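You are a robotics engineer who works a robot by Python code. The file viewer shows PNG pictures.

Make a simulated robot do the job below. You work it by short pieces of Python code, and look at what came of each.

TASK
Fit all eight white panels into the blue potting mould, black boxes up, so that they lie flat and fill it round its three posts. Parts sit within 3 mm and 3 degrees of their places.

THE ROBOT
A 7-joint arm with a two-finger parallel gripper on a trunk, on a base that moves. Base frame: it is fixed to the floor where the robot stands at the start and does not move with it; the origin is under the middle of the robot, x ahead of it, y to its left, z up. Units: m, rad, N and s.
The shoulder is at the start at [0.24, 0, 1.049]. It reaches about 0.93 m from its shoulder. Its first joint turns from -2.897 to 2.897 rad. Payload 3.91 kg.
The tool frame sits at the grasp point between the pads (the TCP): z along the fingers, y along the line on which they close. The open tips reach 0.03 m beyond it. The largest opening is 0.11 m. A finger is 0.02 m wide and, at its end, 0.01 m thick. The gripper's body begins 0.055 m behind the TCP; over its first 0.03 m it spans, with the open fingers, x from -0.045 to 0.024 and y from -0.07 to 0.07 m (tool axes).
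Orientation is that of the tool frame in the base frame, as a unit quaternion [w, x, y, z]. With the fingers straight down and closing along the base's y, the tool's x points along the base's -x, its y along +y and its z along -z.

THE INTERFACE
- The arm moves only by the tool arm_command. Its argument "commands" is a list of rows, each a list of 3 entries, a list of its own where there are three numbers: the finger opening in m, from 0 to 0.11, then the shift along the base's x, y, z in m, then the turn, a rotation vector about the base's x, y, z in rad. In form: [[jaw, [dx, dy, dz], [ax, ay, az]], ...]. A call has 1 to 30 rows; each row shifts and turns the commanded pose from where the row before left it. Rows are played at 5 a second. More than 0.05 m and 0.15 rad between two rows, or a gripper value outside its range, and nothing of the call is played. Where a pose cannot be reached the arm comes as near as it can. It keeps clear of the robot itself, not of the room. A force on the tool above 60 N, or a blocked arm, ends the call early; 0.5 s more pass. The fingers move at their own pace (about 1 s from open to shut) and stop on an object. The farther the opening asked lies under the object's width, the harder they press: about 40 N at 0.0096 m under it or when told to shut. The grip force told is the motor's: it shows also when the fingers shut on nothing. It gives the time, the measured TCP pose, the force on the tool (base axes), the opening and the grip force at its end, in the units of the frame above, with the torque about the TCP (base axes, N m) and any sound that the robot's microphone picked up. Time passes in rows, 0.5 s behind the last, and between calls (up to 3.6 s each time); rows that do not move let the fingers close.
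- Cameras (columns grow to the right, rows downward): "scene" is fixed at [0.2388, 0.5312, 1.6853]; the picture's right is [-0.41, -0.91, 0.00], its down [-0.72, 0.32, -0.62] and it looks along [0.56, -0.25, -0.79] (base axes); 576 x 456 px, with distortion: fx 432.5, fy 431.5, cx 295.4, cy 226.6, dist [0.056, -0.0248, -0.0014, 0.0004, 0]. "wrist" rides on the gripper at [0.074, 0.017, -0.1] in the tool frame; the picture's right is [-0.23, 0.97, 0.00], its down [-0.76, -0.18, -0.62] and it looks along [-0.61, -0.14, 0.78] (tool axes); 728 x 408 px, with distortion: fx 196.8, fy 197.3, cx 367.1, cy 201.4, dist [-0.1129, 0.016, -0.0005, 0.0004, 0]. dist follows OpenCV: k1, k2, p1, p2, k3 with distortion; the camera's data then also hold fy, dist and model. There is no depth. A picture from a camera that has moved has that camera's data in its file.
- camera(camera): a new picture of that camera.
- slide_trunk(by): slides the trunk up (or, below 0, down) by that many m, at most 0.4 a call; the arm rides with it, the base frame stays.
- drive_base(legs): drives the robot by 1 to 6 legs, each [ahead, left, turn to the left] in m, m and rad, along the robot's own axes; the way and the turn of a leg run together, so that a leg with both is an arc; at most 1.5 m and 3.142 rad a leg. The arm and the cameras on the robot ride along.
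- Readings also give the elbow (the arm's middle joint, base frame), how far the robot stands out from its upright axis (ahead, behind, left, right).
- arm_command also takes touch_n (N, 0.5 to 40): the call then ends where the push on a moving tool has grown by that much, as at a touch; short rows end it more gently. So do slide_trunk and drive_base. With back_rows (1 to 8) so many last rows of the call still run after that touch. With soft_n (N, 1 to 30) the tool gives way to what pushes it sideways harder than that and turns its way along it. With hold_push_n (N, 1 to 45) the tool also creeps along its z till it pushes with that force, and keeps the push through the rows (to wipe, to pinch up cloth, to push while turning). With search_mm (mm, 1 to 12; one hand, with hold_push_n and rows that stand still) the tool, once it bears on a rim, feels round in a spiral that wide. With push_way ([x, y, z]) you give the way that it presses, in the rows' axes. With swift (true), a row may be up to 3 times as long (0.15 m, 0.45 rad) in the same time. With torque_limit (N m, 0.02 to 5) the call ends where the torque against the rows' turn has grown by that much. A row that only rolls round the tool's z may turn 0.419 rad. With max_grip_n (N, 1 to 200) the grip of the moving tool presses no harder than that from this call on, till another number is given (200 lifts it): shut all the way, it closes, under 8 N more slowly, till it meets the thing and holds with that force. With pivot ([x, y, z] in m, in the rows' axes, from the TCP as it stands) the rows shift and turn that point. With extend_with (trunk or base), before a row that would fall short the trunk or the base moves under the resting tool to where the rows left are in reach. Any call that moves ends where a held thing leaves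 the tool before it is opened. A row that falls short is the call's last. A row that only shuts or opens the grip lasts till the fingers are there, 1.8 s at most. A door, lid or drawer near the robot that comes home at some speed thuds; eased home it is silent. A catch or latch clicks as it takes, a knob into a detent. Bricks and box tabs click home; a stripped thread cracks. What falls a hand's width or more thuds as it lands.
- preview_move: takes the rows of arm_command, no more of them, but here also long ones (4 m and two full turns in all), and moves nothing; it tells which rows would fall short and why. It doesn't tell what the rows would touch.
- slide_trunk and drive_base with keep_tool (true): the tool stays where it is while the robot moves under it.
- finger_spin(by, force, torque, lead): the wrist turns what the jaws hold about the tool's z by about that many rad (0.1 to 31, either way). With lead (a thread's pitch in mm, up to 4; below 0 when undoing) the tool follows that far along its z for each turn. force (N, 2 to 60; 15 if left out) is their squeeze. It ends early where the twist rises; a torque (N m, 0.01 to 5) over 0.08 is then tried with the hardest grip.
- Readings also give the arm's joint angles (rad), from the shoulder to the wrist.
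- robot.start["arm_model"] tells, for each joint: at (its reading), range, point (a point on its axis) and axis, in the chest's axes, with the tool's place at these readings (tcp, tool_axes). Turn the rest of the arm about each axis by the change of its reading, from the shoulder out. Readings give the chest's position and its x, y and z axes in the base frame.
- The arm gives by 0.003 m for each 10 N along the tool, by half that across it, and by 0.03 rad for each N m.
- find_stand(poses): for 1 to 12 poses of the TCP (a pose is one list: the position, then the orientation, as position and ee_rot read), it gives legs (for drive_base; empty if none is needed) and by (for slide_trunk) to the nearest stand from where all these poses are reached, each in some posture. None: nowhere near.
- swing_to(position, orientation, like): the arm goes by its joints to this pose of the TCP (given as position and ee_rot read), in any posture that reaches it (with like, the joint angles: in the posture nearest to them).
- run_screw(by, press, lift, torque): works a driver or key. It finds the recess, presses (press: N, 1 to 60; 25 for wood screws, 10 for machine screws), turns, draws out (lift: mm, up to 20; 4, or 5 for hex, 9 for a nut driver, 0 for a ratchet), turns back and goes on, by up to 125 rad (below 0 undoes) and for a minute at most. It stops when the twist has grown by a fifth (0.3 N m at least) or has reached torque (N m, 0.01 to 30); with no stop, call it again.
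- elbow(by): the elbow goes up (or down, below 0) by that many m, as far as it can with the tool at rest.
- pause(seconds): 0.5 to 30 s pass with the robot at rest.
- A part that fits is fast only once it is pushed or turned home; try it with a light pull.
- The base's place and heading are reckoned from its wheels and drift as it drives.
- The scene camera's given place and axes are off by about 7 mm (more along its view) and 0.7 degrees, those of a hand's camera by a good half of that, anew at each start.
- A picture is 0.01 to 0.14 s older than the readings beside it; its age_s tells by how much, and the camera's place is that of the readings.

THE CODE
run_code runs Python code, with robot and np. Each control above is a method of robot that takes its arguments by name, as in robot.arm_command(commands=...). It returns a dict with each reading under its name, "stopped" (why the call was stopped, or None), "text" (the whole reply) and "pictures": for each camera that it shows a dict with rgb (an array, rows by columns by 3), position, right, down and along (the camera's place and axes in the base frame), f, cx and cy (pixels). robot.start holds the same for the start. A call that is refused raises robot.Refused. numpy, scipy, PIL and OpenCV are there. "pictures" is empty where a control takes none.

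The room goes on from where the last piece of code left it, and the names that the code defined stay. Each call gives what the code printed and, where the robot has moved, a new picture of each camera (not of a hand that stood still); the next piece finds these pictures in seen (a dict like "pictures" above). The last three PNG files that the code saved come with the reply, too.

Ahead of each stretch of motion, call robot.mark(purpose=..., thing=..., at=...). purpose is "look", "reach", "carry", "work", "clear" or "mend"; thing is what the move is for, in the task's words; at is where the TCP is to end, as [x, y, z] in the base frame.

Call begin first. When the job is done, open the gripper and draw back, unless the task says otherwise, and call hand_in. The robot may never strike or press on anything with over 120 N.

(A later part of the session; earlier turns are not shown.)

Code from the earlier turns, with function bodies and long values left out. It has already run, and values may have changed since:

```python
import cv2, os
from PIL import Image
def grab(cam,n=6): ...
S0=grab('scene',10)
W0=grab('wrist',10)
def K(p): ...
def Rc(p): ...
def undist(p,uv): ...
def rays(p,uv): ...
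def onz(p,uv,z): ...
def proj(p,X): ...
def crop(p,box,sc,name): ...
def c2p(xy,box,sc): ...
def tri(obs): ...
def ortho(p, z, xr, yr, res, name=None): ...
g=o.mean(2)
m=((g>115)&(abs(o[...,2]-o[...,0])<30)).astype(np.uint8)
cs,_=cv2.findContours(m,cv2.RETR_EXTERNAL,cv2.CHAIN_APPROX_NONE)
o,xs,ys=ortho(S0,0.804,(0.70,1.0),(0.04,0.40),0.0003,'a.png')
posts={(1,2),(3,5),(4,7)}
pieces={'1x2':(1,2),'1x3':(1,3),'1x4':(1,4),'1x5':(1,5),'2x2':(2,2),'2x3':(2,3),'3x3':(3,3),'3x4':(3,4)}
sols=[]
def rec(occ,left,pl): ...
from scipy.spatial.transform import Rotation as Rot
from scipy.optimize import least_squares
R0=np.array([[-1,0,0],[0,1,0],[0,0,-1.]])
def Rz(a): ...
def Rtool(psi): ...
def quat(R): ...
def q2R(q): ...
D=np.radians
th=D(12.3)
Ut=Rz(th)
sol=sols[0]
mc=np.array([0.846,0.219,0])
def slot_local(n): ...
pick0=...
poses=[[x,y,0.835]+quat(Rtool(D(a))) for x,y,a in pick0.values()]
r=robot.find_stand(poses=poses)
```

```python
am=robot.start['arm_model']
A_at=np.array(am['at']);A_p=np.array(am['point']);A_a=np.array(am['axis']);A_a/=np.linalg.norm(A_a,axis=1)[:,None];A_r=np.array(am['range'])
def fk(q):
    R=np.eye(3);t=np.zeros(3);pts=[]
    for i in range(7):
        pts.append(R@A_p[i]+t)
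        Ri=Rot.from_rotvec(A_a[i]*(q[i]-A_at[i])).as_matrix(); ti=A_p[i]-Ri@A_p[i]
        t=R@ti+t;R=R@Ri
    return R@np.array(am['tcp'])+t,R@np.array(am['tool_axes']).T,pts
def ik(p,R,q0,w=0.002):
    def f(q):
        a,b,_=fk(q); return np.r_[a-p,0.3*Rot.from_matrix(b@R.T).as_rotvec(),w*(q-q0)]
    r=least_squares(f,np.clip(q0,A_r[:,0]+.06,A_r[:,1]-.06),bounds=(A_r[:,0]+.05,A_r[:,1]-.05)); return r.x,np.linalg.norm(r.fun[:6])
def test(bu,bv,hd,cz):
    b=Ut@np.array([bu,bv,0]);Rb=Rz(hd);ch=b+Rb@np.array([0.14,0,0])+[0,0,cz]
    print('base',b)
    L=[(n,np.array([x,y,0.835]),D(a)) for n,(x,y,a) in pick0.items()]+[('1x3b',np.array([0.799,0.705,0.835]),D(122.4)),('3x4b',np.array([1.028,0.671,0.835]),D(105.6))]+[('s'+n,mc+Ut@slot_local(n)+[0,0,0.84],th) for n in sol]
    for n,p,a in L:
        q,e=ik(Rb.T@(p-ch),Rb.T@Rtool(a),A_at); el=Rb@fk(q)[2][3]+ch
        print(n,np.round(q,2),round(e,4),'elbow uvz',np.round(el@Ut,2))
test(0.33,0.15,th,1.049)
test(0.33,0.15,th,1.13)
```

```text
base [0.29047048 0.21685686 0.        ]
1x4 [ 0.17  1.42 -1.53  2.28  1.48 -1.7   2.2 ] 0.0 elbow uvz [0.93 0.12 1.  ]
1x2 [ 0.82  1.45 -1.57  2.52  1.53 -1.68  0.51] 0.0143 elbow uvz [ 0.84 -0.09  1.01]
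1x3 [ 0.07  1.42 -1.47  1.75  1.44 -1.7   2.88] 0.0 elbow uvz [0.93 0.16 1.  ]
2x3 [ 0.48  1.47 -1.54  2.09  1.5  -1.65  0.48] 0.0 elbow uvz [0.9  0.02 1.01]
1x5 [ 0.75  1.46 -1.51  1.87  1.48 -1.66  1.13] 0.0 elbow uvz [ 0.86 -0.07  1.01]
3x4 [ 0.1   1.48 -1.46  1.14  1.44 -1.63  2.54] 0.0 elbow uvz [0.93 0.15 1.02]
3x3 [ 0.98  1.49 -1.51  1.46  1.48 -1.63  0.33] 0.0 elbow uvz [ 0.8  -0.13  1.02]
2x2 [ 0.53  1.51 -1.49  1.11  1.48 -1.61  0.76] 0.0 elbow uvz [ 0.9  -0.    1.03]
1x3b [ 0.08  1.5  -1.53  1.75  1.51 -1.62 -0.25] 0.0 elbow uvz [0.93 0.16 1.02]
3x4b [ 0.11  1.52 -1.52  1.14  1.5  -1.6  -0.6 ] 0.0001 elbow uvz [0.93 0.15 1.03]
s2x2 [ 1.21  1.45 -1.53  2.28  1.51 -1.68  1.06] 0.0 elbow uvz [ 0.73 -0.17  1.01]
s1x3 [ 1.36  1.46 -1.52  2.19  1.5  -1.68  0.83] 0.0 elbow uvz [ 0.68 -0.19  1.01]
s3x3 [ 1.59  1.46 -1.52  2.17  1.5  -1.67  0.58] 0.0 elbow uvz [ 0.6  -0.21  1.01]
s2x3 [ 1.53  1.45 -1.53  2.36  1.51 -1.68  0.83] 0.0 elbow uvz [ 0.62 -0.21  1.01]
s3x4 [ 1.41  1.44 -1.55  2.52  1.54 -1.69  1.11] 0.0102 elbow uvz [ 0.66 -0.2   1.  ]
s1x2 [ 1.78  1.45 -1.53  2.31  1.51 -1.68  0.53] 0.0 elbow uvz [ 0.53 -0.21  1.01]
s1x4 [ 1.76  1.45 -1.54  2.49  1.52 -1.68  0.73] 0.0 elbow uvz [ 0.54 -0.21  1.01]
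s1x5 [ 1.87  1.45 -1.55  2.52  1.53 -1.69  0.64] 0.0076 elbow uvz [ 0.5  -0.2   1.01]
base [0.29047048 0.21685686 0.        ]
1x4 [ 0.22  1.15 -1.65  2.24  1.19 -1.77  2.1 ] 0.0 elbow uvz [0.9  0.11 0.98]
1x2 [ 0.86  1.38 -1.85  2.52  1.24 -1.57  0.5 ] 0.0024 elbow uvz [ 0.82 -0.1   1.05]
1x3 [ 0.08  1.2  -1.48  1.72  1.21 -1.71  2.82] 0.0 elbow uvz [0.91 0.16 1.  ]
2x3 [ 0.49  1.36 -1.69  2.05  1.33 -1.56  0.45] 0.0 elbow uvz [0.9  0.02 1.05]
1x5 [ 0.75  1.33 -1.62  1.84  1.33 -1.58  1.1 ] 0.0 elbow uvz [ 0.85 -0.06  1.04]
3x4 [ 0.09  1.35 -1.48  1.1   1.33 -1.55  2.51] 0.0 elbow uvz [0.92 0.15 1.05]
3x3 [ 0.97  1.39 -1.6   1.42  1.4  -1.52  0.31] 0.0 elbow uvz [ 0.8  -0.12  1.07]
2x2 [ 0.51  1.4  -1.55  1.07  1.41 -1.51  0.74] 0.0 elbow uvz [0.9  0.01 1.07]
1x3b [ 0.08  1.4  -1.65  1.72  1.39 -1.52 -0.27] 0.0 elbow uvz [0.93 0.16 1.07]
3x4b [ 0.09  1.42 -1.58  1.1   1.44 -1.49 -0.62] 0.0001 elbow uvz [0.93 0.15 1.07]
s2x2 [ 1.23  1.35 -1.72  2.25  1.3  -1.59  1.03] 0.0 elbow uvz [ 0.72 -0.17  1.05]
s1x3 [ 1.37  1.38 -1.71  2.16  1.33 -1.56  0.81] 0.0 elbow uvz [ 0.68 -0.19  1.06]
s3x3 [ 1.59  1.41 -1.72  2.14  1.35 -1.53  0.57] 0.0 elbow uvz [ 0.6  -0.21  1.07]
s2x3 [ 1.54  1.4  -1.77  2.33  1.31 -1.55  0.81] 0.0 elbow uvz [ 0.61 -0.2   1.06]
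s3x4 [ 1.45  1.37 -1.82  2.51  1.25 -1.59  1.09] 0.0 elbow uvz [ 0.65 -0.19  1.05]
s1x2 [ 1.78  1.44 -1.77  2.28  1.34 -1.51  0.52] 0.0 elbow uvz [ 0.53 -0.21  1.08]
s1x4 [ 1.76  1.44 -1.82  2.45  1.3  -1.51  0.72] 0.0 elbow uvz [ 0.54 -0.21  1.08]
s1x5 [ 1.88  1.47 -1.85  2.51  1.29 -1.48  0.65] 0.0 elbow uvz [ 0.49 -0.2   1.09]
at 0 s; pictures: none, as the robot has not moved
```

```python
test(0.295,0.18,th,1.049)
b=Ut@np.array([0.295,0.18,0]); t_=th+0.004
V=np.array([[np.sin(t_)/t_,-(1-np.cos(t_))/t_],[(1-np.cos(t_))/t_,np.sin(t_)/t_]])
al=np.linalg.solve(V,(Rz(0.004)@(b-[-0.001,0.0029,0]))[:2]); print(al)
W0['st']={'position':robot.start['position'],'ee_rot':robot.start['ee_rot'],'finger_gap':0.11}
end=Ut@np.array([0.951,0.062,1.113])
robot.mark(purpose='reach',thing='white panels and the blue potting mould',at=[float(x) for x in end])
st=robot.drive_base(legs=[[float(al[0]),float(al[1]),float(t_)]]); print(st['text'])
```

```text
base [0.24988297 0.23871217 0.        ]
1x4 [ 0.3   1.42 -1.53  2.28  1.48 -1.7   2.07] 0.0 elbow uvz [0.89 0.11 1.  ]
1x2 [ 0.96  1.46 -1.57  2.5   1.51 -1.66  0.36] 0.0 elbow uvz [ 0.77 -0.09  1.01]
1x3 [ 0.15  1.42 -1.47  1.73  1.44 -1.7   2.78] 0.0 elbow uvz [0.89 0.16 1.  ]
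2x3 [ 0.55  1.48 -1.54  2.03  1.5  -1.64  0.35] 0.0 elbow uvz [0.86 0.02 1.02]
1x5 [ 0.76  1.47 -1.51  1.76  1.48 -1.65  1.  ] 0.0 elbow uvz [ 0.82 -0.04  1.01]
3x4 [ 0.11  1.5  -1.46  1.01  1.45 -1.62  2.41] 0.0 elbow uvz [0.9  0.18 1.03]
3x3 [ 0.9   1.5  -1.5   1.24  1.49 -1.61  0.19] 0.0 elbow uvz [ 0.78 -0.08  1.03]
2x2 [ 0.45  1.52 -1.49  0.85  1.48 -1.6   0.59] 0.0001 elbow uvz [0.87 0.06 1.03]
1x3b [ 0.16  1.5  -1.53  1.73  1.51 -1.62 -0.35] 0.0 elbow uvz [0.9  0.16 1.02]
3x4b [ 0.11  1.52 -1.52  1.01  1.5  -1.59 -0.73] 0.0001 elbow uvz [0.9  0.18 1.03]
s2x2 [ 1.22  1.46 -1.52  2.16  1.5  -1.68  0.93] 0.0 elbow uvz [ 0.69 -0.14  1.01]
s1x3 [ 1.33  1.46 -1.52  2.05  1.5  -1.67  0.71] 0.0 elbow uvz [ 0.65 -0.16  1.01]
s3x3 [ 1.53  1.46 -1.51  2.02  1.5  -1.67  0.48] 0.0 elbow uvz [ 0.58 -0.18  1.01]
s2x3 [ 1.5   1.46 -1.53  2.22  1.51 -1.68  0.71] 0.0 elbow uvz [ 0.59 -0.17  1.01]
s3x4 [ 1.44  1.45 -1.54  2.43  1.52 -1.68  0.98] 0.0 elbow uvz [ 0.62 -0.17  1.01]
s1x2 [ 1.71  1.46 -1.52  2.16  1.5  -1.67  0.45] 0.0 elbow uvz [ 0.52 -0.18  1.01]
s1x4 [ 1.72  1.45 -1.53  2.35  1.51 -1.68  0.63] 0.0 elbow uvz [ 0.52 -0.18  1.01]
s1x5 [ 1.83  1.45 -1.54  2.4   1.52 -1.68  0.57] 0.0 elbow uvz [ 0.48 -0.17  1.01]
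[0.27483364 0.20854175]
clock: 2.6
position: [0.9158, 0.2715, 1.1131]
ee_rot: [0.0, -0.113, 0.994, -0.001]
force: [-0.5, -0.5, 0.1]
ft_torque: [0.0, 0.0, 0.01]
finger_gap: 0.1102
grasp_force: 0.0
joint angles: [1.19, 1.817, -1.049, 1.773, 1.951, -2.011, 0.737]
elbow: [0.7085, 0.025, 1.1526]
trunk travel left (down, up): [-0.564, 0.119]
robot x, y, heading: [0.2481, 0.2368, 0.233]
stands out: [0.708, 0.34, 0.34, 0.375]
chest position: [0.3873, 0.2679, 1.0485]
chest axes: [[0.9738, 0.2273, -0.0002], [-0.2273, 0.9738, 0.0], [0.0002, 0.0001, 1.0]]
at 3 s; pictures: scene, wrist
```

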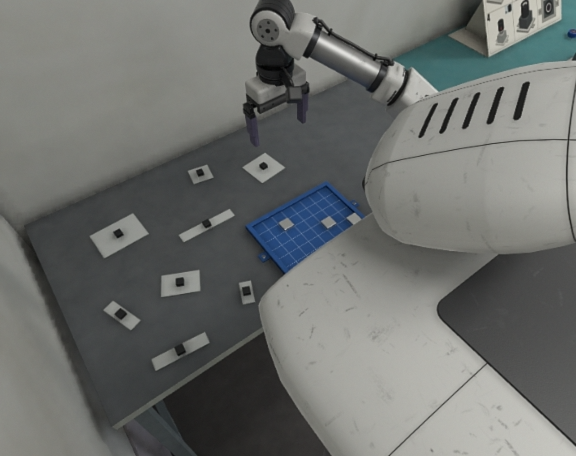

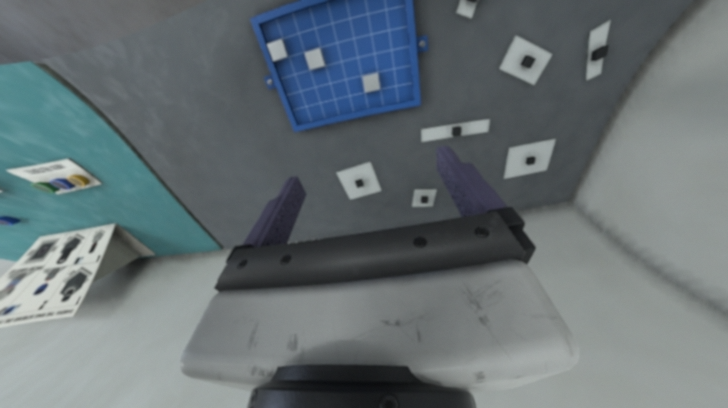

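```python
from scipy.ndimage import map_coordinates, gaussian_filter
def look(st,n=12):
    p=grab('wrist',n); p['st']={k:st[k] for k in('position','ee_rot','finger_gap')}; return p
W1=look(st)
for W in (W0,W1):
    Rt=q2R(W['st']['ee_rot']); print(np.round(Rt.T@(W['position']-np.array(W['st']['position'])),4), np.round(Rt.T@Rc(W),4).T.tolist())
ims=[robot.camera(camera='wrist')['pictures']['wrist'] for i in range(4)]
print([ (round(i['rgb'].mean(),2),i['position'].tolist()) for i in ims], np.std(ims[0]['rgb'].astype(float)-ims[1]['rgb']))
crop(W1,(230,0,450,150),6,'a.png')
crop(W1,(400,0,630,220),5,'b.png')
crop(seen['scene'],(220,0,350,160),7,'c.png')
```

```text
[ 0.0731  0.0166 -0.1016] [[-0.2258, 0.9742, -0.0035], [-0.7618, -0.1788, -0.6226], [-0.6071, -0.1379, 0.7825]]
[ 0.074   0.0151 -0.1007] [[-0.2236, 0.9747, -0.0031], [-0.7615, -0.1766, -0.6236], [-0.6084, -0.1371, 0.7817]]
[(np.float64(106.08), [0.8403, 0.2698, 1.2138]), (np.float64(107.05), [0.8403, 0.2698, 1.2138]), (np.float64(115.59), [0.8403, 0.2698, 1.2138]), (np.float64(113.97), [0.8403, 0.2698, 1.2138])] 1.1522287896262666
at 3 s; pictures: a.png, b.png, c.png
```

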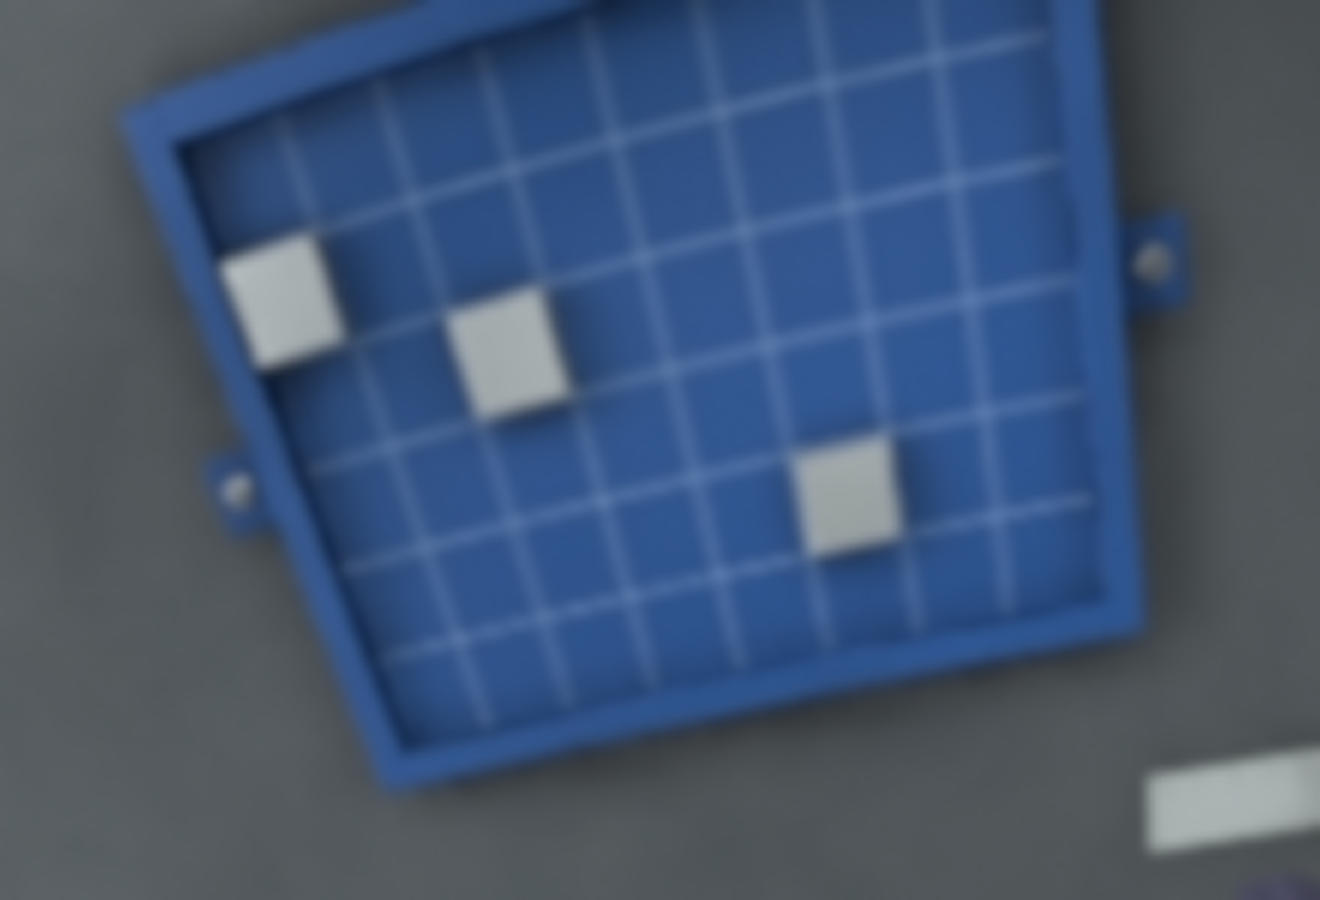

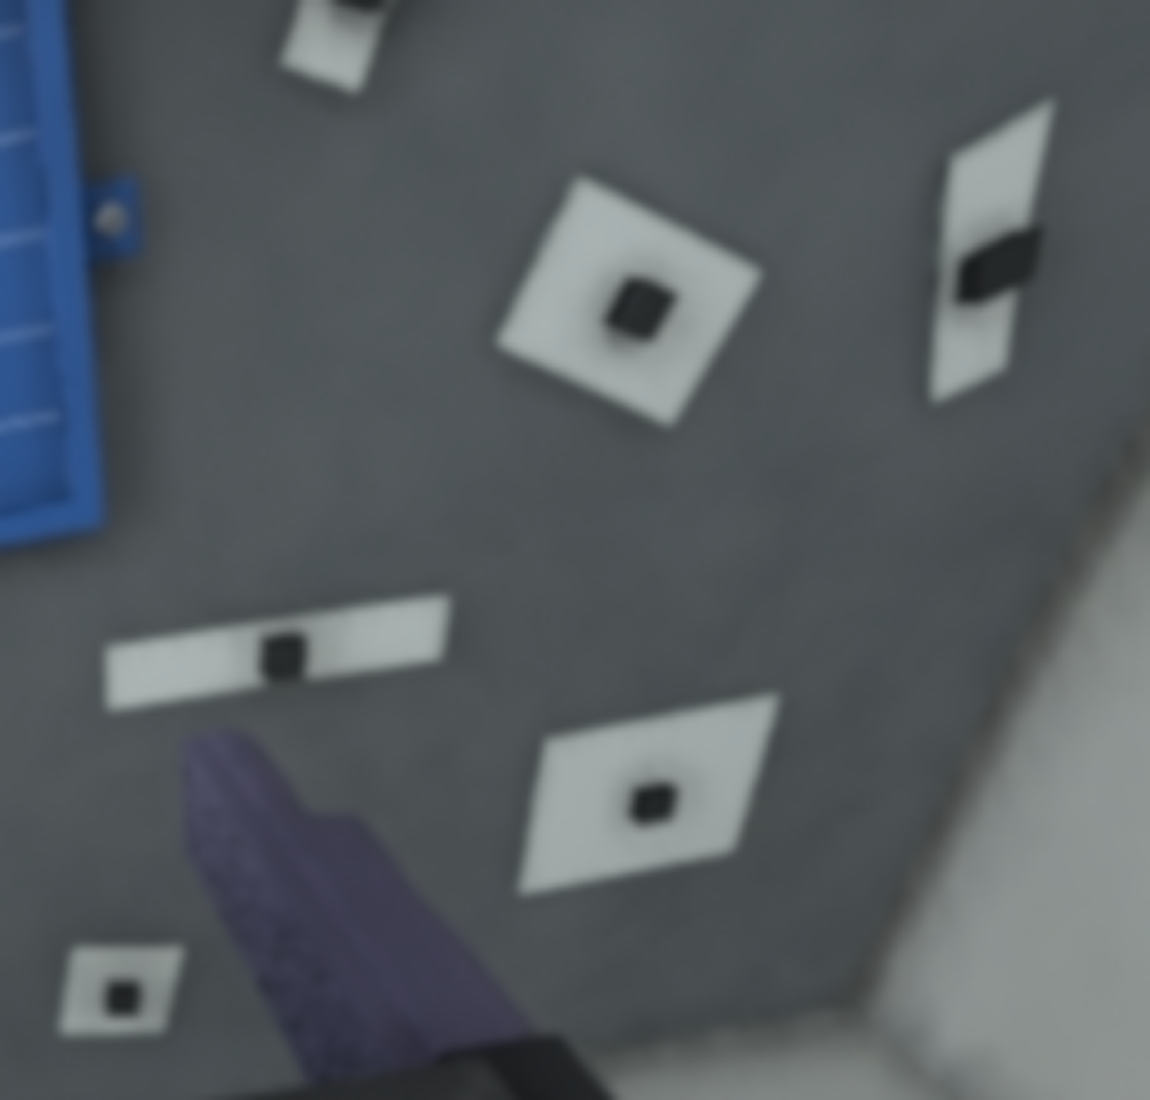

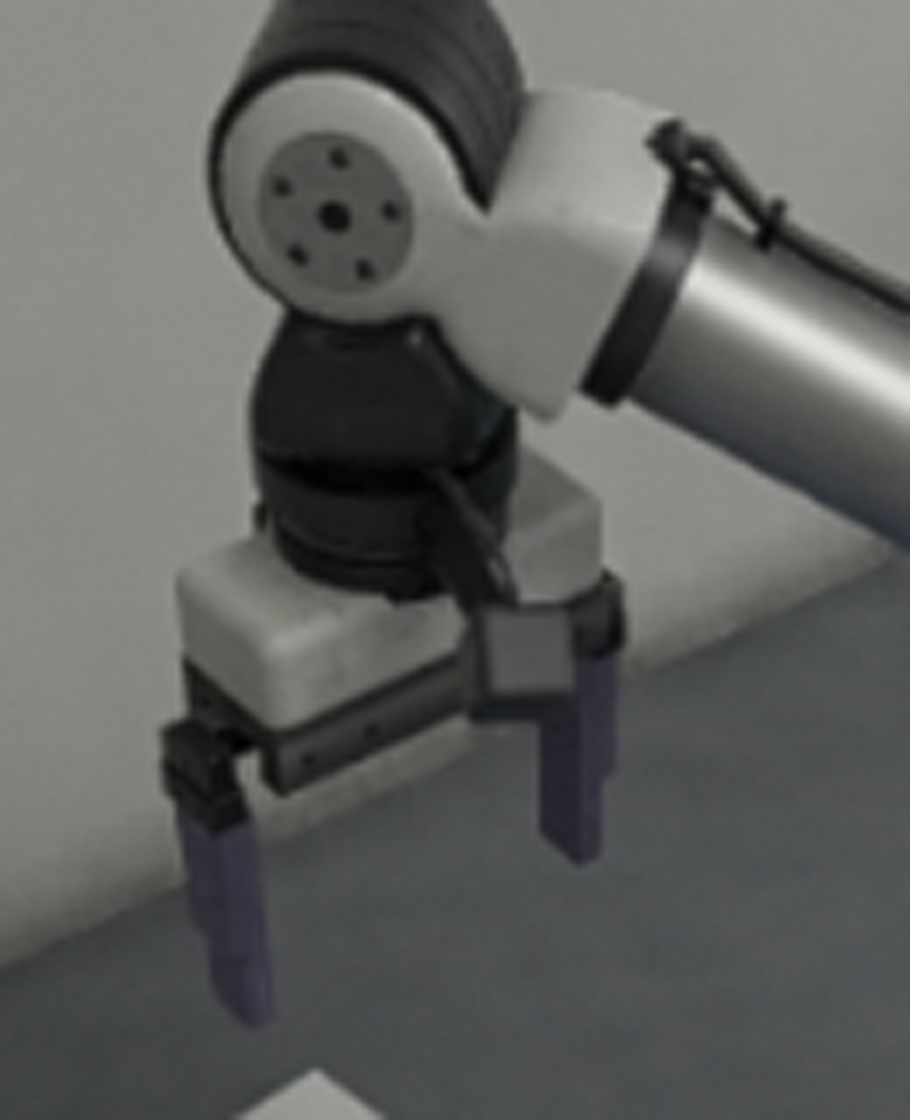

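```python
src=r'''
import numpy as np, cv2
from scipy.sparse import lil_matrix
names=list(pieces)
# panel frame: y along the long side, x along the short side, origin in the top face's middle
P={'c':0.03,'g':0.0015,'bx':0.008,'by':0.008,'bh':0.012,'zt':0.802,
   'mx':0.846,'my':0.219,'ma':th,'mz':0.804,'rh':0.009,'ri':0.0005,'ro':0.0125,'pg':0.001,'ph':0.009,
   'ebW':0.0,'ebS':0.0,'tx':0.,'ty':0.}
for n,(x,y,a) in pick0.items():
    a={'2x3':-13.2,'3x4':15.6}.get(n,a); P[n+'x'],P[n+'y'],P[n+'a']=x,y,D(a)
for i in range(6): P['he%d'%i]=0.
views={}
def addview(k,p,kind,table,placed=(),held=None):
    p=dict(p); p.update(kind=kind,table=list(table),placed=list(placed),held=held,key=k)
    im=p['img']; p['gray']=im[...,:2].mean(2); p['red']=im[...,0]; p['blue']=im[...,2]
    views[k]=p
    for i in range(6): P['%s_%d'%(k,i)]=0.
    return p
def rv(v): return Rot.from_rotvec(v).as_matrix()
def cam(v,P):
    R=Rc(v);t=np.array(v['position'],float)
    if v['kind']!='scene':
        h=np.array([P['he%d'%i] for i in range(6)]); t=t+R@h[:3]; R=R@rv(h[3:])
    e=np.array([P['%s_%d'%(v['key'],i)] for i in range(6)]); t=t+e[:3]; R=rv(e[3:])@R
    return dict(position=t,right=R[:,0],down=R[:,1],along=R[:,2],f=v['f'],fy=v['fy'],cx=v['cx'],cy=v['cy'],dist=v['dist'],R=R)
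CT=np.array([0.074,0.0165,-0.1005]); CR=Rc(dict(right=[-0.2247,0.9745,-0.0033],down=[-0.7616,-0.1777,-0.6231],along=[-0.6078,-0.1375,0.7821]))
def handeye(P):
    h=np.array([P['he%d'%i] for i in range(6)]); return CT+CR@h[:3],CR@rv(h[3:])
def toolpose(v,P,c=None):
    c=c or cam(v,P); t,R=handeye(P); Rt=c['R']@R.T; return c['position']-Rt@t,Rt
def tilt(P): return rv([P['tx'],P['ty'],0])
def pose(o,v,P,c=None):
    T=tilt(P); m=np.array([P['mx'],P['my'],P['mz']])
    if o=='M': return m,T@Rz(P['ma'])
    if o==v['held']:
        t,R=toolpose(v,P,c); k=v.get('hk',o); h=np.array([P['%sh%d'%(k,i)] for i in range(6)])
        Ru=R@R0
        return t+Ru@h[:3],Ru@rv([h[3],h[4],0])@Rz(h[5])
    if o in v['placed']:
        Rm=T@Rz(P['ma']); k=v.get('pk',{}).get(o,o)
        return m+Rm@(slot(o,P)+[P[k+'px'],P[k+'py'],P['pt']]),Rm@Rz(slota(o)+P[k+'pa'])
    d=np.array([P[o+'x']-P['mx'],P[o+'y']-P['my'],0])
    return np.array([P[o+'x'],P[o+'y'],P['zt']+(T@d)[2]]),T@Rz(P[o+'a'])
def slot(n,P): return slot_local(n)*P['c']/0.03
def slota(n): return np.pi/2 if sol[n][2]>sol[n][3] else 0.
def half(n,P): return (pieces[n][0]*P['c']-P['g'])/2,(pieces[n][1]*P['c']-P['g'])/2
def rect(cx,cy,hx,hy,z):
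    c=np.array([[cx+hx,cy-hy,z],[cx+hx,cy+hy,z],[cx-hx,cy+hy,z],[cx-hx,cy-hy,z]])
    return [(c[i],c[(i+1)%4]) for i in range(4)]
PL=sorted(posts)
def segs(o,P):
    c=P['c']
    if o=='M':
        S=[((i*c,-4*c,0),(i*c,4*c,0)) for i in range(-2,3)]+[((-3*c,j*c,0),(3*c,j*c,0)) for j in range(-3,4)]
        for r_,c_ in PL: S+=rect((2.5-r_)*c,(3.5-c_)*c,(c-P['pg'])/2,(c-P['pg'])/2,P['ph'])
        S+=rect(0,0,3*c+P['ri'],4*c+P['ri'],P['rh'])+rect(0,0,3*c+P['ro'],4*c+P['ro'],P['rh'])
        return np.array(S)
    hx,hy=half(o,P)
    return np.array(rect(0,0,hx,hy,0)+rect(0,0,P['bx'],P['by'],P['bh'])+rect(0,0,P['bx'],P['by'],0))
KM=['grid']*12+['post']*12+['rin']*4+['rout']*4; KP=['pan']*4+['btop']*4+['bbot']*4
def objs(v): return ['M']+v['table']+v['placed']+([v['held']] if v['held'] else [])
def occluders(v,P):
    B=[];c=P['c']
    for o in objs(v):
        t,R=pose(o,v,P)
        if o=='M':
            for r_,c_ in PL: B.append((o,'post',t,R,np.array([(2.5-r_)*c,(3.5-c_)*c,P['ph']/2]),np.array([c/2,c/2,P['ph']/2])))
            w=(P['ro']-P['ri'])/2;m=(P['ro']+P['ri'])/2
            for s_ in(-1,1):
                B.append((o,'rim',t,R,np.array([s_*(3*c+m),0,P['rh']/2]),np.array([w,4*c+P['ro'],P['rh']/2])))
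                B.append((o,'rim',t,R,np.array([0,s_*(4*c+m),P['rh']/2]),np.array([3*c+P['ro'],w,P['rh']/2])))
        else:
            hx,hy=half(o,P); pt=P.get('pt',0.004)
            B.append((o,'pan',t,R,np.array([0,0,-pt/2]),np.array([hx,hy,pt/2])))
            B.append((o,'box',t,R,np.array([0,0,P['bh']/2]),np.array([P['bx'],P['by'],P['bh']/2])))
    if v['kind']!='scene':
        t,R=toolpose(v,P);gp=v['st']['finger_gap']/2
        for s_ in(-1,1):
            B.append(('T','f',t,R,np.array([0,s_*(gp+0.005),-0.015]),np.array([0.012,0.007,0.046])))
            B.append(('T','f',t,R,np.array([0,s_*(gp+0.011),-0.03]),np.array([0.013,0.012,0.033])))
        B.append(('T','b',t,R,np.array([-0.01,0,-0.1]),np.array([0.037,0.078,0.047])))
    return B
def hit(o3,d,b):
    _,_,t,R,ce,h=b; o=(o3-t)@R-ce; dd=d@R; dd=np.where(abs(dd)<1e-12,1e-12,dd)
    a=(-h-o)/dd;b_=(h-o)/dd; t0=np.minimum(a,b_).max(1);t1=np.maximum(a,b_).min(1)
    return np.where((t0<t1)&(t1>0),t0,np.inf)
def measure(v,P,rng=3.0,mg=2.5,kinds=None):
    c=cam(v,P);B=occluders(v,P);H,Wd=v['gray'].shape;out={}
    for o in objs(v):
        t,R=pose(o,v,P);S=segs(o,P);Ks=KM if o=='M' else KP;rows=[]
        for i,(a,b) in enumerate(S):
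            k=Ks[i]
            if kinds and k not in kinds: continue
            A=R@a+t;Bb=R@b+t
            cc=(np.linspace(A,Bb,9)-c['position'])@c['R']
            if not((cc[:,2]>0.02)&(np.hypot(cc[:,0],cc[:,1])<2.2*cc[:,2])).any(): continue
            L=np.linalg.norm(Bb-A)/max(np.linalg.norm(cc,axis=1).min(),.05)*v['f']; n=int(np.clip(L/1.5,4,120))
            s=(np.arange(n)+.5)/n;X=A+np.outer(s,Bb-A);e=(Bb-A)/np.linalg.norm(Bb-A);on=np.cross(e,R[:,2])
            cc=(X-c['position'])@c['R'];ok=(cc[:,2]>0.02)&(np.hypot(cc[:,0],cc[:,1])<1.9*cc[:,2])
            uv=proj(c,X);tg=proj(c,X+e*1e-4)-uv;ppm=np.linalg.norm(tg,axis=1)/1e-4;tg/=np.linalg.norm(tg,axis=1)[:,None]
            nm=np.c_[tg[:,1],-tg[:,0]];nm*=np.sign(((proj(c,X+on*1e-4)-uv)*nm).sum(1))[:,None]
            ok&=(uv[:,0]>5)&(uv[:,0]<Wd-6)&(uv[:,1]>5)&(uv[:,1]<H-6)
            ll=np.linalg.norm(Bb-A);ok&=np.minimum(s,1-s)*ll*ppm>(1.5 if v['kind']=='scene' else 2.5)
            facing=(c['position']-X)@on>0
            if k=='btop': ok&=~facing
            if k=='bbot': ok&=facing
            if k=='grid': ok&=abs((s*ll/P['c']+.5)%1-.5)*P['c']*ppm>2
            if 'mask' in v: ok&=v['mask'][np.clip(uv[:,1],0,H-1).astype(int),np.clip(uv[:,0],0,Wd-1).astype(int)]
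            if not ok.any(): continue
            s,X,uv,nm,tg,facing=s[ok],X[ok],uv[ok],nm[ok],tg[ok],facing[ok];ok=np.ones(len(s),bool);dist=np.linalg.norm(X-c['position'],axis=1)
            for off in(mg*nm,-mg*nm,mg*tg,-mg*tg):
                d=rays(c,uv+off)
                for b in B:
                    if b[0]==o and (b[1],k) in(('post','post'),('rim','post'),('rim','rin'),('rim','rout'),('pan','pan'),('pan','btop'),('pan','bbot'),('box','btop'),('box','bbot')): continue
                    h=hit(c['position'],d,b)
                    if b[1] in('pan','post','box') and k in('pan','post','rin','rout'): ok&=~np.isfinite(h)
                    else: ok&=~(h<dist+(0.02 if k=='grid' else 0))
            if k=='btop':
                pb=[b for b in B if b[0]==o and b[1]=='pan'][0]; ok&=np.isfinite(hit(c['position'],rays(c,uv+mg*nm),pb))
            if not ok.any(): continue
            s,uv,nm,tg,facing=s[ok],uv[ok],nm[ok],tg[ok],facing[ok]
            ds=0.1;q=np.arange(-rng-2.5,rng+2.51,ds);img=v['red'] if k in('grid','post','pan') else v['blue'] if k in('rin','rout') else v['gray']
            if id(img) not in SPL: SPL[id(img)]=spline_filter(img,3)
            pr=0
            for tt in(-.5,.5):
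                pts=uv[:,None]+q[None,:,None]*nm[:,None]+tt*tg[:,None]; pr=pr+map_coordinates(SPL[id(img)],[pts[...,1],pts[...,0]],order=3,prefilter=False,mode='nearest')/2
            if k=='grid': sc_=-gaussian_filter1d(pr,0.8/ds,axis=1,order=2,mode='nearest',truncate=6)/ds**2;thr=1.0
            else:
                sc_=gaussian_filter1d(pr,0.5/ds,axis=1,order=1,mode='nearest')/ds*(-1 if k in('pan','post','rout') else 1);thr=5 if k in('rin','rout') else 9
            m=abs(q)<=rng;sc_=sc_[:,m];qq=q[m];j=sc_.argmax(1);ok=(j>0)&(j<len(qq)-1);j=np.clip(j,1,len(qq)-2);ar=np.arange(len(j))
            y0,y1,y2=sc_[ar,j-1],sc_[ar,j],sc_[ar,j+1];ok&=y1>thr;dq=qq[j]+ds*np.clip(0.5*(y0-y2)/np.minimum(y0-2*y1+y2,-1e-9),-1,1)
            pm=uv+nm*dq[:,None]
            w={'grid':1,'pan':1,'post':1,'rin':.3,'rout':.3,'btop':.7,'bbot':.7}[k];sg={'pan':1,'post':1,'btop':-1,'bbot':-1}.get(k,0)
            rows.append(np.c_[np.full(len(s),i),s,pm,nm,np.full(len(s),w),np.full(len(s),sg),facing][ok])
        if rows and sum(map(len,rows)): out[o]=np.vstack(rows)
    v['m']=out;return out
from scipy.ndimage import spline_filter,gaussian_filter1d
SPL={}
def vres(v,P,split=False):
    c=cam(v,P);out={};eb=P['ebS' if v['kind']=='scene' else 'ebW']
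    for o,m in v['m'].items():
        t,R=pose(o,v,P,c);S=segs(o,P)[m[:,0].astype(int)];X=(S[:,0]+(S[:,1]-S[:,0])*m[:,1:2])@R.T+t
        r=((m[:,2:4]-proj(c,X))*m[:,4:6]).sum(1)-eb*m[:,7]; out[o]=r if split else r*m[:,6]
    return out if split else (np.concatenate(list(out.values())) if out else np.zeros(0))
PRI={}
def prior(k):
    if k in PRI: return PRI[k]
    if k.startswith('he'): return (0,0.004 if int(k[2])<3 else 0.007)
    if '_' in k:
        v=views[k.split('_')[0]];i=int(k[-1])
        return (0,(0.03 if i<3 else 0.03)) if v['kind']!='wrist' else (0,0.0005 if i<3 else 0.0015)
    return {'c':(0.03,0.0005),'ebW':(0,.2),'ebS':(0,.2),'tx':(0,.001),'ty':(0,.001)}.get(k,(P[k],0.05))
def fit(vk,free,sig=0.4,it=6):
    pr=[prior(k) for k in free];mu=np.array([p[0] for p in pr]);sd=np.array([p[1] for p in pr])
    for _ in range(it):
        Hs=np.diag(1/sd**2);g=(np.array([P[k] for k in free])-mu)/sd**2
        for k in vk:
            v=views[k];r=vres(v,P)
            if not len(r): continue
            J=np.zeros((len(r),len(free)))
            for j,f in enumerate(free):
                if '_' in f and f.split('_')[0]!=k: continue
                if f[:3] in names and f[:3] not in v['m']: continue
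                Q=dict(P);Q[f]+=1e-6;J[:,j]=(vres(v,Q)-r)/1e-6
            sc_=max(0.25,2*np.median(abs(r)));w=1/(1+(r/sc_)**2)/sig**2
            Hs+=J.T@(J*w[:,None]);g+=J.T@(w*r)
        dx=-np.linalg.solve(Hs,g)
        for k,d in zip(free,dx): P[k]+=d
    return dict(zip(free,np.sqrt(np.diag(np.linalg.inv(Hs)))))
def vp(k): return ['%s_%d'%(k,i) for i in range(6)]
def show(k,box,sc,name,model=True):
    v=views[k];c=cam(v,P);x0,y0,x1,y1=box
    im=np.ascontiguousarray(np.clip(cv2.resize(v['img'][y0:y1,x0:x1].astype(np.float32),None,fx=sc,fy=sc,interpolation=cv2.INTER_CUBIC)*1.2,0,255).astype(np.uint8))
    f=lambda uv:np.round(((uv-[x0,y0]+.5)*sc-.5)*16).astype(np.int32)
    for o in objs(v):
        t,R=pose(o,v,P)
        if model:
          for a,b in segs(o,P):
            X=np.linspace(a,b,20)@R.T+t;cc=(X-c['position'])@c['R'];ok=(cc[:,2]>0.02)&(np.hypot(cc[:,0],cc[:,1])<2.2*cc[:,2])
            if ok.sum()>1: cv2.polylines(im,[f(proj(c,X[ok]))],False,(0,255,0),1,cv2.LINE_AA,4)
        if o in v.get('m',{}):
            for p in f(v['m'][o][:,2:4]): cv2.circle(im,(int(p[0]),int(p[1])),20,(255,0,0),-1,cv2.LINE_AA,4)
    Image.fromarray(im).save(name)
def report(k):
    v=views[k];print(k,{o:(len(r),round(float(np.median(abs(r))*1.48),2)) for o,r in vres(v,P,True).items()},np.round([P[x]*1000 for x in vp(k)],2))
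def pp(ks,sd=None): print({k:(round(P[k]*1000,2),round(float(sd[k])*1000,2)) if sd and k in sd else round(P[k]*1000,2) for k in ks}.__repr__().replace('np.float64',''))
'''
exec(src)
addview('S0',S0,'scene',names); addview('W0',W0,'wfree',names); addview('W1',W1,'wrist',names)
OBJ=[n+s_ for n in names for s_ in 'xya']; MO=['mx','my','ma','mz']; SH=['g','bx','by','bh','rh','ri','ro','pg','ph']
for rng in (3,2,1.5):
    measure(views['S0'],P,rng,1.5); sd=fit(['S0'],OBJ+['mx','my','ma','zt']+SH)
report('S0'); pp(MO+SH+['zt'],sd)
show('S0',(70,140,400,390),4,'a.png'); show('W1',(230,0,630,220),3,'b.png'); show('W0',(450,60,728,260),4,'c.png')
```

```text
S0 {'M': (845, 0.33), '1x2': (47, 0.07), '1x3': (62, 0.05), '1x4': (78, 0.08), '1x5': (81, 0.06), '2x2': (52, 0.07), '2x3': (79, 0.11), '3x3': (80, 0.11), '3x4': (100, 0.13)} [0. 0. 0. 0. 0. 0.]
{'mx': ((849.89), 0.11), 'my': ((217.63), 0.12), 'ma': ((215.11), 1.14), 'mz': 804.0, 'g': ((1.68), 0.19), 'bx': ((8.25), 0.35), 'by': ((8.4), 0.3), 'bh': ((11.4), 0.76), 'rh': ((5.94), 0.38), 'ri': ((2.26), 0.29), 'ro': ((14.01), 0.26), 'pg': ((0.2), 0.4), 'ph': ((6.16), 0.38), 'zt': ((805.74), 2.43)}
at 3 s; pictures: a.png, b.png, c.png
```

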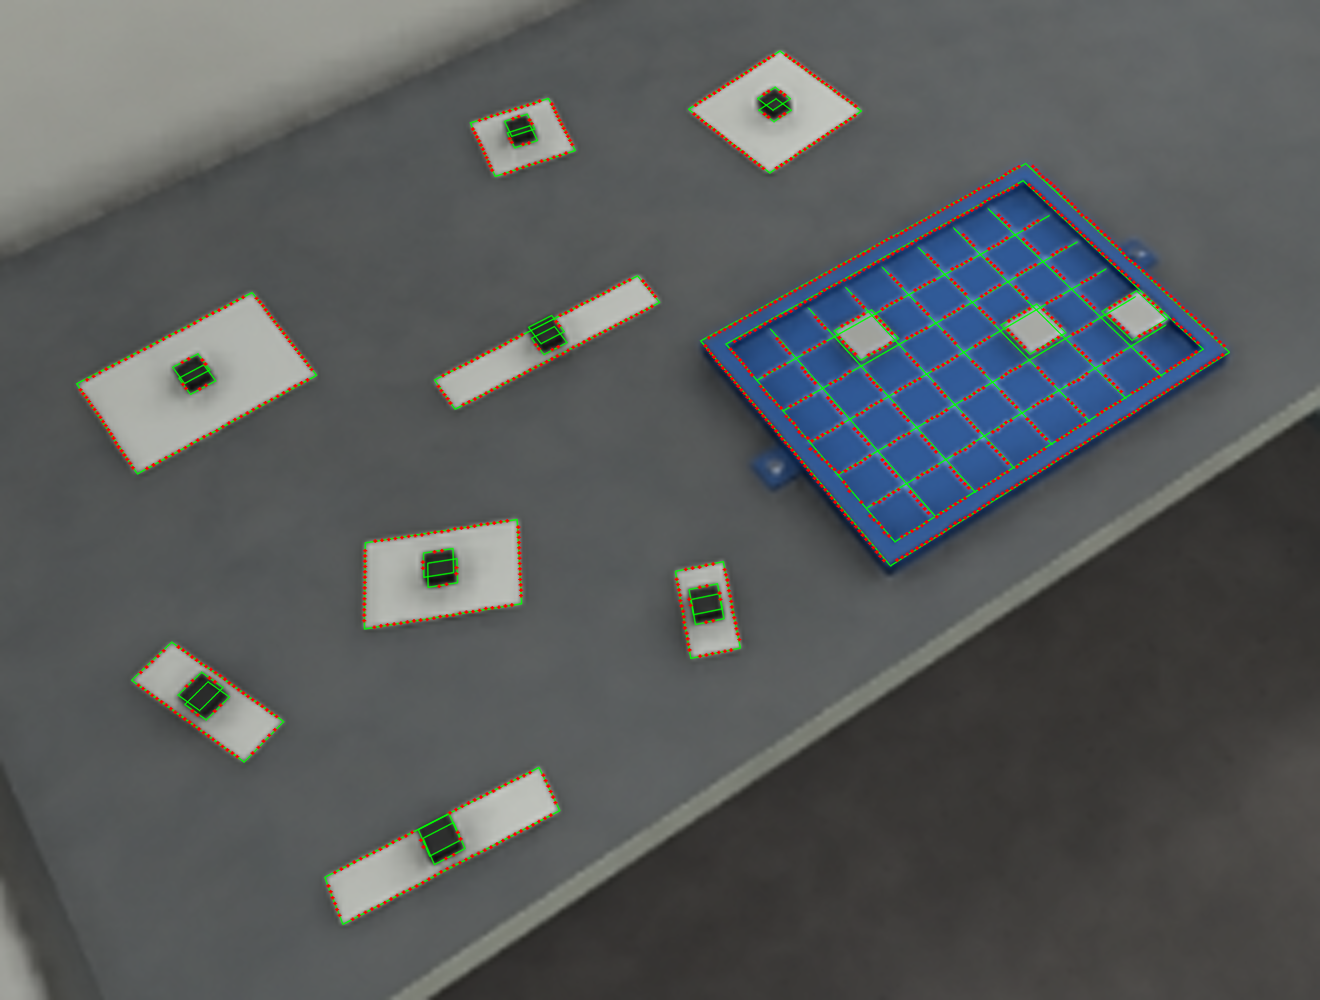

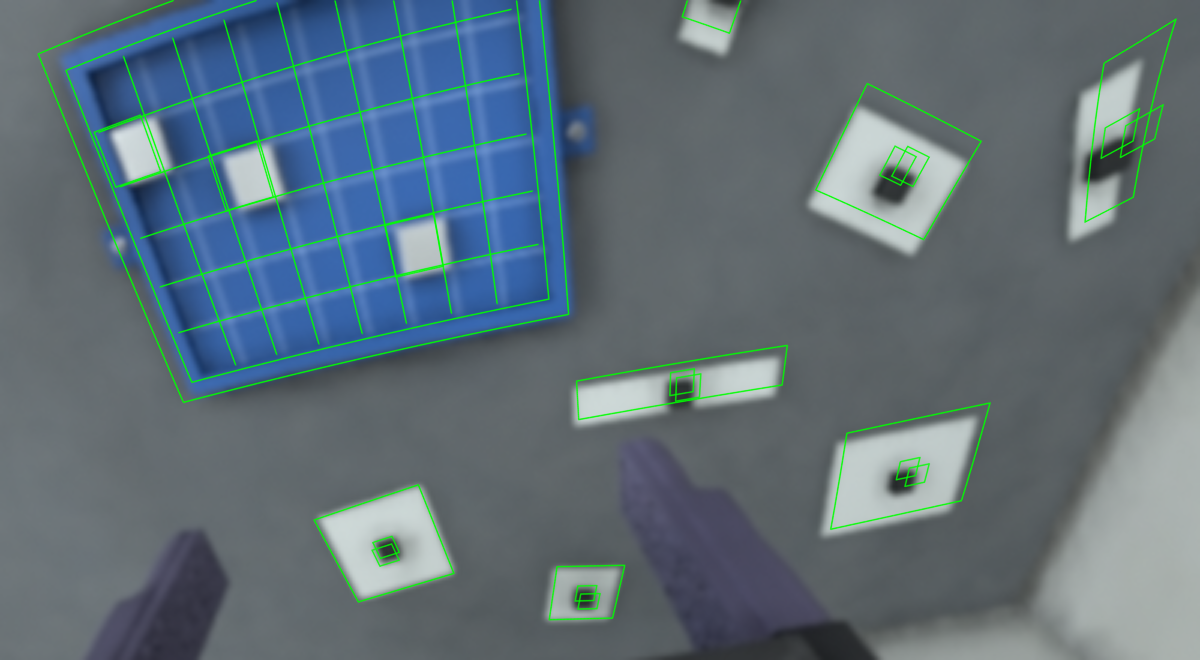

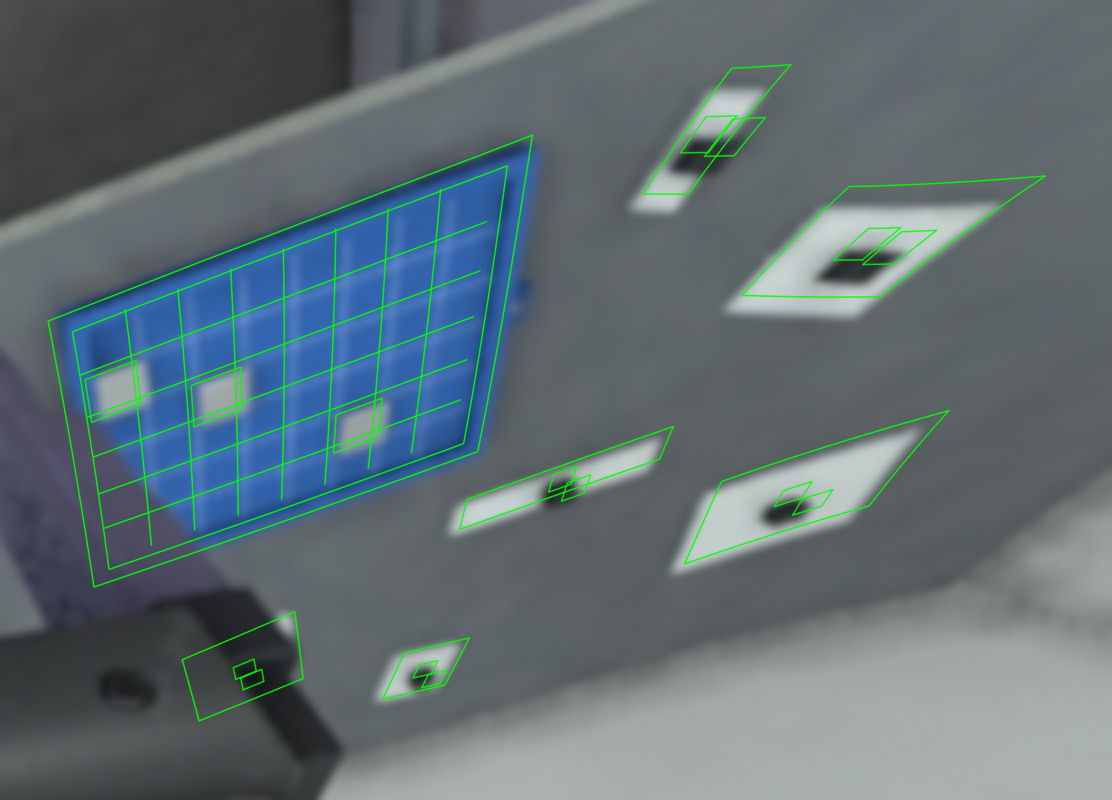

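```python
for i in range(6):
    PRI['W1_%d'%i]=(0,.03)
for k in('W0','W1'):
    for rng,kinds in((10,['pan','post']),(6,['pan','post']),(3,['pan','post']),(2,None)):
        measure(views[k],P,rng,2,kinds); fit([k],vp(k))
    report(k)
for i in range(6):
    del PRI['W1_%d'%i]
    PRI['W0_%d'%i]=(0,[.006,.006,.0005,.0015,.0015,.015][i]); PRI['S0_%d'%i]=(0,.01 if i<3 else .012)
HE=['he%d'%i for i in range(6)]
ALL=OBJ+MO+SH+['zt','c','ebW','ebS']+HE
for j in range(2):
    sd=fit(['S0','W0','W1'],ALL+vp('S0')+vp('W0')+vp('W1'))
    for k in('S0','W0','W1'): measure(views[k],P,1.5,2)
for k in('S0','W0','W1'): report(k)
pp(MO+SH+['zt','c','ebW','ebS']+HE,sd); pp(OBJ)
show('W1',(230,0,630,220),3,'b.png')
```

```text
W0 {'M': (404, 0.39), '1x2': (20, 0.71), '1x5': (30, 0.65), '2x3': (21, 0.16), '3x4': (43, 0.31)} [ 11.36 -23.33   9.46  10.38  22.76  27.78]
W1 {'M': (931, 0.62), '1x2': (10, 3.06), '1x3': (42, 0.38), '1x5': (86, 0.75), '2x2': (39, 0.26), '2x3': (74, 1.28), '3x3': (77, 0.7), '3x4': (63, 0.33)} [ 1.46 -7.44  7.97  3.03 10.64 22.99]
S0 {'M': (836, 0.11), '1x2': (46, 0.07), '1x3': (54, 0.07), '1x4': (76, 0.08), '1x5': (72, 0.06), '2x2': (46, 0.07), '2x3': (78, 0.15), '3x3': (79, 0.04), '3x4': (98, 0.06)} [ 4.07 -5.17 -9.2  10.79 -3.81 -5.73]
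W0 {'M': (448, 0.17), '1x2': (19, 0.12), '1x5': (31, 0.07), '2x3': (21, 0.15), '3x4': (42, 0.09)} [-2.37 -3.52 -0.13 -0.01 -0.27  0.95]
W1 {'M': (957, 0.17), '1x2': (12, 0.08), '1x3': (41, 0.07), '1x5': (86, 0.08), '2x2': (39, 0.07), '2x3': (74, 0.14), '3x3': (77, 0.06), '3x4': (64, 0.08)} [ 0.01  0.04  0.15 -0.47  0.17  0.04]
{'mx': ((851.92), 3.82), 'my': ((220.29), 3.79), 'ma': ((204.39), 5.08), 'mz': ((799.21), 5.39), 'g': ((2.36), 0.25), 'bx': ((8.47), 0.3), 'by': ((8.6), 0.27), 'bh': ((11.74), 0.63), 'rh': ((5.76), 0.25), 'ri': ((0.97), 0.17), 'ro': ((12.52), 0.18), 'pg': ((1.31), 0.25), 'ph': ((5.5), 0.23), 'zt': ((794.35), 5.43), 'c': ((30.22), 0.25), 'ebW': ((317.19), 54.03), 'ebS': ((108.35), 47.51), 'he0': ((0.63), 3.67), 'he1': ((0.68), 3.66), 'he2': ((-1.35), 3.77), 'he3': ((-2.15), 1.51), 'he4': ((-6.26), 3.31), 'he5': ((-6.43), 4.04)}
{'1x2x': (747.01), '1x2y': (434.46), '1x2a': (1379.68), '1x3x': (809.15), '1x3y': (706.82), '1x3a': (-1013.78), '1x4x': (673.2), '1x4y': (608.95), '1x4a': (101.46), '1x5x': (976.63), '1x5y': (459.03), '1x5a': (196.65), '2x2x': (1163.81), '2x2y': (420.97), '2x2a': (21.6), '2x3x': (834.71), '2x3y': (567.19), '2x3a': (-246.29), '3x3x': (1113.18), '3x3y': (247.1), '3x3a': (344.19), '3x4x': (1039.25), '3x4y': (671.18), '3x4a': (259.86)}
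at 3 s; pictures: b.png
```

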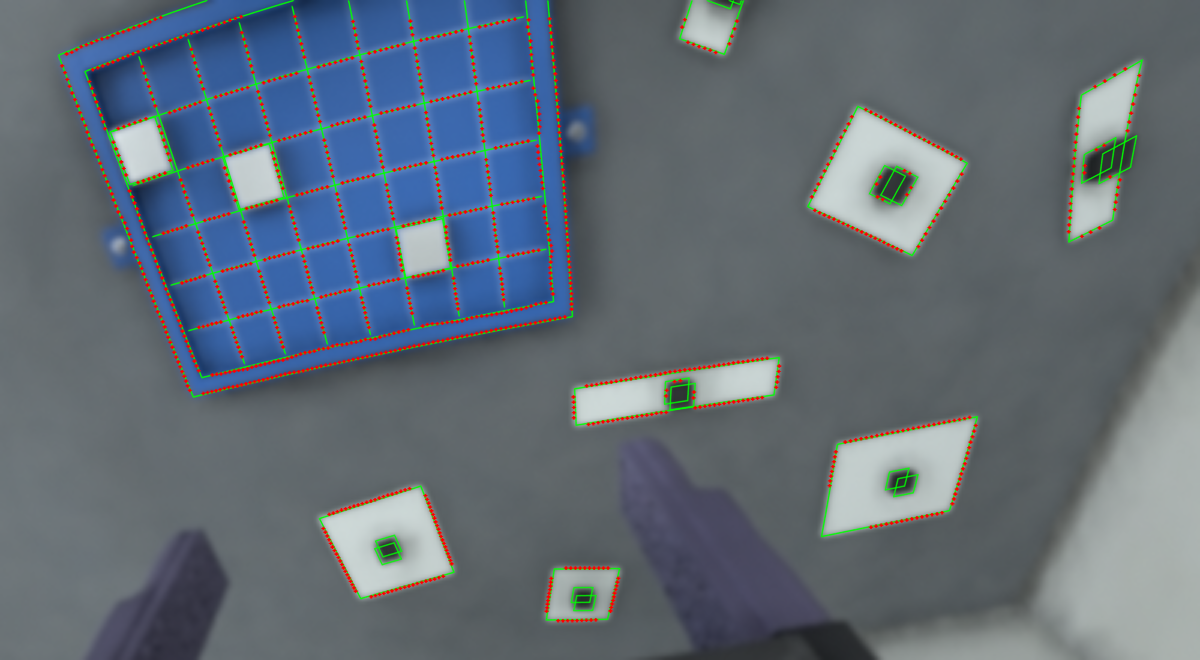

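```python
def lin(im): 
    x=np.clip(im/255.,0,1); return (400*x**2.2).astype(np.float64)
_add=addview
def addview(k,p,kind,table,placed=(),held=None):
    v=_add(k,p,kind,table,placed,held); setlin(v); return v
KEEP=[]
def setlin(v):
    L=lin(v['img']); KEEP.extend([v['gray'],v['red'],v['blue']]); v['gray']=L[...,:2].mean(2); v['red']=L[...,0].copy(); v['blue']=L[...,2].copy(); KEEP.extend([v['gray'],v['red'],v['blue']])
for k in views: setlin(views[k]); measure(views[k],P,1.5,2)
sd=fit(['S0','W0','W1'],ALL+vp('S0')+vp('W0')+vp('W1'))
for k in views: report(k)
pp(MO+SH+['zt','c','ebW','ebS']+HE,sd)

def bez(ctrl,t):
    c=np.array(ctrl,float)[None].repeat(len(t),0)
    while c.shape[1]>1: c=c[:,:-1]*(1-t)[:,None,None]+c[:,1:]*t[:,None,None]
    return c[:,0]
def mkrows(ctrl,rot,jaw,step=0.042,rstep=0.13,rwin=(0,1),nmin=2,jaw0=None):
    t=np.linspace(0,1,400);X=bez(ctrl,t);s=np.r_[0,np.cumsum(np.linalg.norm(np.diff(X,axis=0),axis=1))]+1e-9*t
    for n in range(nmin,31):
        k=np.arange(n)+.5;vel=np.minimum(1,np.minimum(k,n-k)/2.2+.08);f=np.r_[0,np.cumsum(vel)]/vel.sum()
        pts=np.c_[[np.interp(f*s[-1],s,X[:,i]) for i in range(3)]].T
        g=np.clip((f-rwin[0])/(rwin[1]-rwin[0]),0,1)
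        dp=np.diff(pts,axis=0);dg=np.diff(g)
        if np.linalg.norm(dp,axis=1).max()<=step and dg.max()*np.linalg.norm(rot)<=rstep: break
    js=[jaw]*n
    return [[float(js[i]),[float(x) for x in dp[i]],[float(x) for x in dg[i]*np.array(rot)]] for i in range(n)]
def rotto(Rn,Rt): return Rot.from_matrix(Rt@Rn.T).as_rotvec()
def brief(st): print({k:st[k] for k in('clock','stopped','position','force','finger_gap','grasp_force','joint angles','elbow','chest position')}, 'rot',np.round(np.degrees(Rot.from_matrix(q2R(st['ee_rot'])@R0).as_euler('ZYX')),2), [l for l in st['text'].split('\n') if l.split(':')[0] not in st])
n='2x3'; psi=P[n+'a']+np.pi/2
p0=np.array(st['position']); p1=np.array([P[n+'x'],P[n+'y'],P['zt']+0.072])
rows=mkrows([p0,p1+[0,0,0.10],p1],rotto(q2R(st['ee_rot']),Rtool(psi)),0.04,rwin=(0,.92))
pv=robot.preview_move(commands=rows); print(len(rows),pv['text'])
```

```text
S0 {'M': (846, 0.12), '1x2': (46, 0.09), '1x3': (54, 0.08), '1x4': (76, 0.1), '1x5': (72, 0.05), '2x2': (46, 0.07), '2x3': (78, 0.16), '3x3': (79, 0.06), '3x4': (98, 0.07)} [ 3.89 -5.35 -9.12 11.27 -4.19 -5.68]
W0 {'M': (463, 0.16), '1x2': (19, 0.07), '1x5': (31, 0.11), '2x3': (21, 0.13), '3x4': (42, 0.11)} [-2.48 -3.34 -0.13 -0.16 -0.1   0.74]
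W1 {'M': (962, 0.16), '1x2': (12, 0.08), '1x3': (41, 0.1), '1x5': (86, 0.1), '2x2': (39, 0.05), '2x3': (74, 0.15), '3x3': (77, 0.05), '3x4': (64, 0.07)} [ 0.01  0.04  0.15 -0.27  0.01  0.04]
{'mx': ((852.22), 3.82), 'my': ((220.47), 3.79), 'ma': ((204.1), 5.08), 'mz': ((799.16), 5.39), 'g': ((2.76), 0.25), 'bx': ((8.94), 0.3), 'by': ((9.13), 0.27), 'bh': ((11.81), 0.62), 'rh': ((5.72), 0.25), 'ri': ((1.23), 0.16), 'ro': ((11.86), 0.18), 'pg': ((2.3), 0.25), 'ph': ((5.45), 0.24), 'zt': ((794.36), 5.43), 'c': ((30.22), 0.25), 'ebW': ((32.49), 54.78), 'ebS': ((43.5), 48.05), 'he0': ((0.63), 3.67), 'he1': ((0.7), 3.66), 'he2': ((-1.31), 3.77), 'he3': ((-2.68), 1.51), 'he4': ((-6.16), 3.31), 'he5': ((-6.12), 4.03)}
12 every row is in reach
at 3 s; pictures: scene, wrist
```

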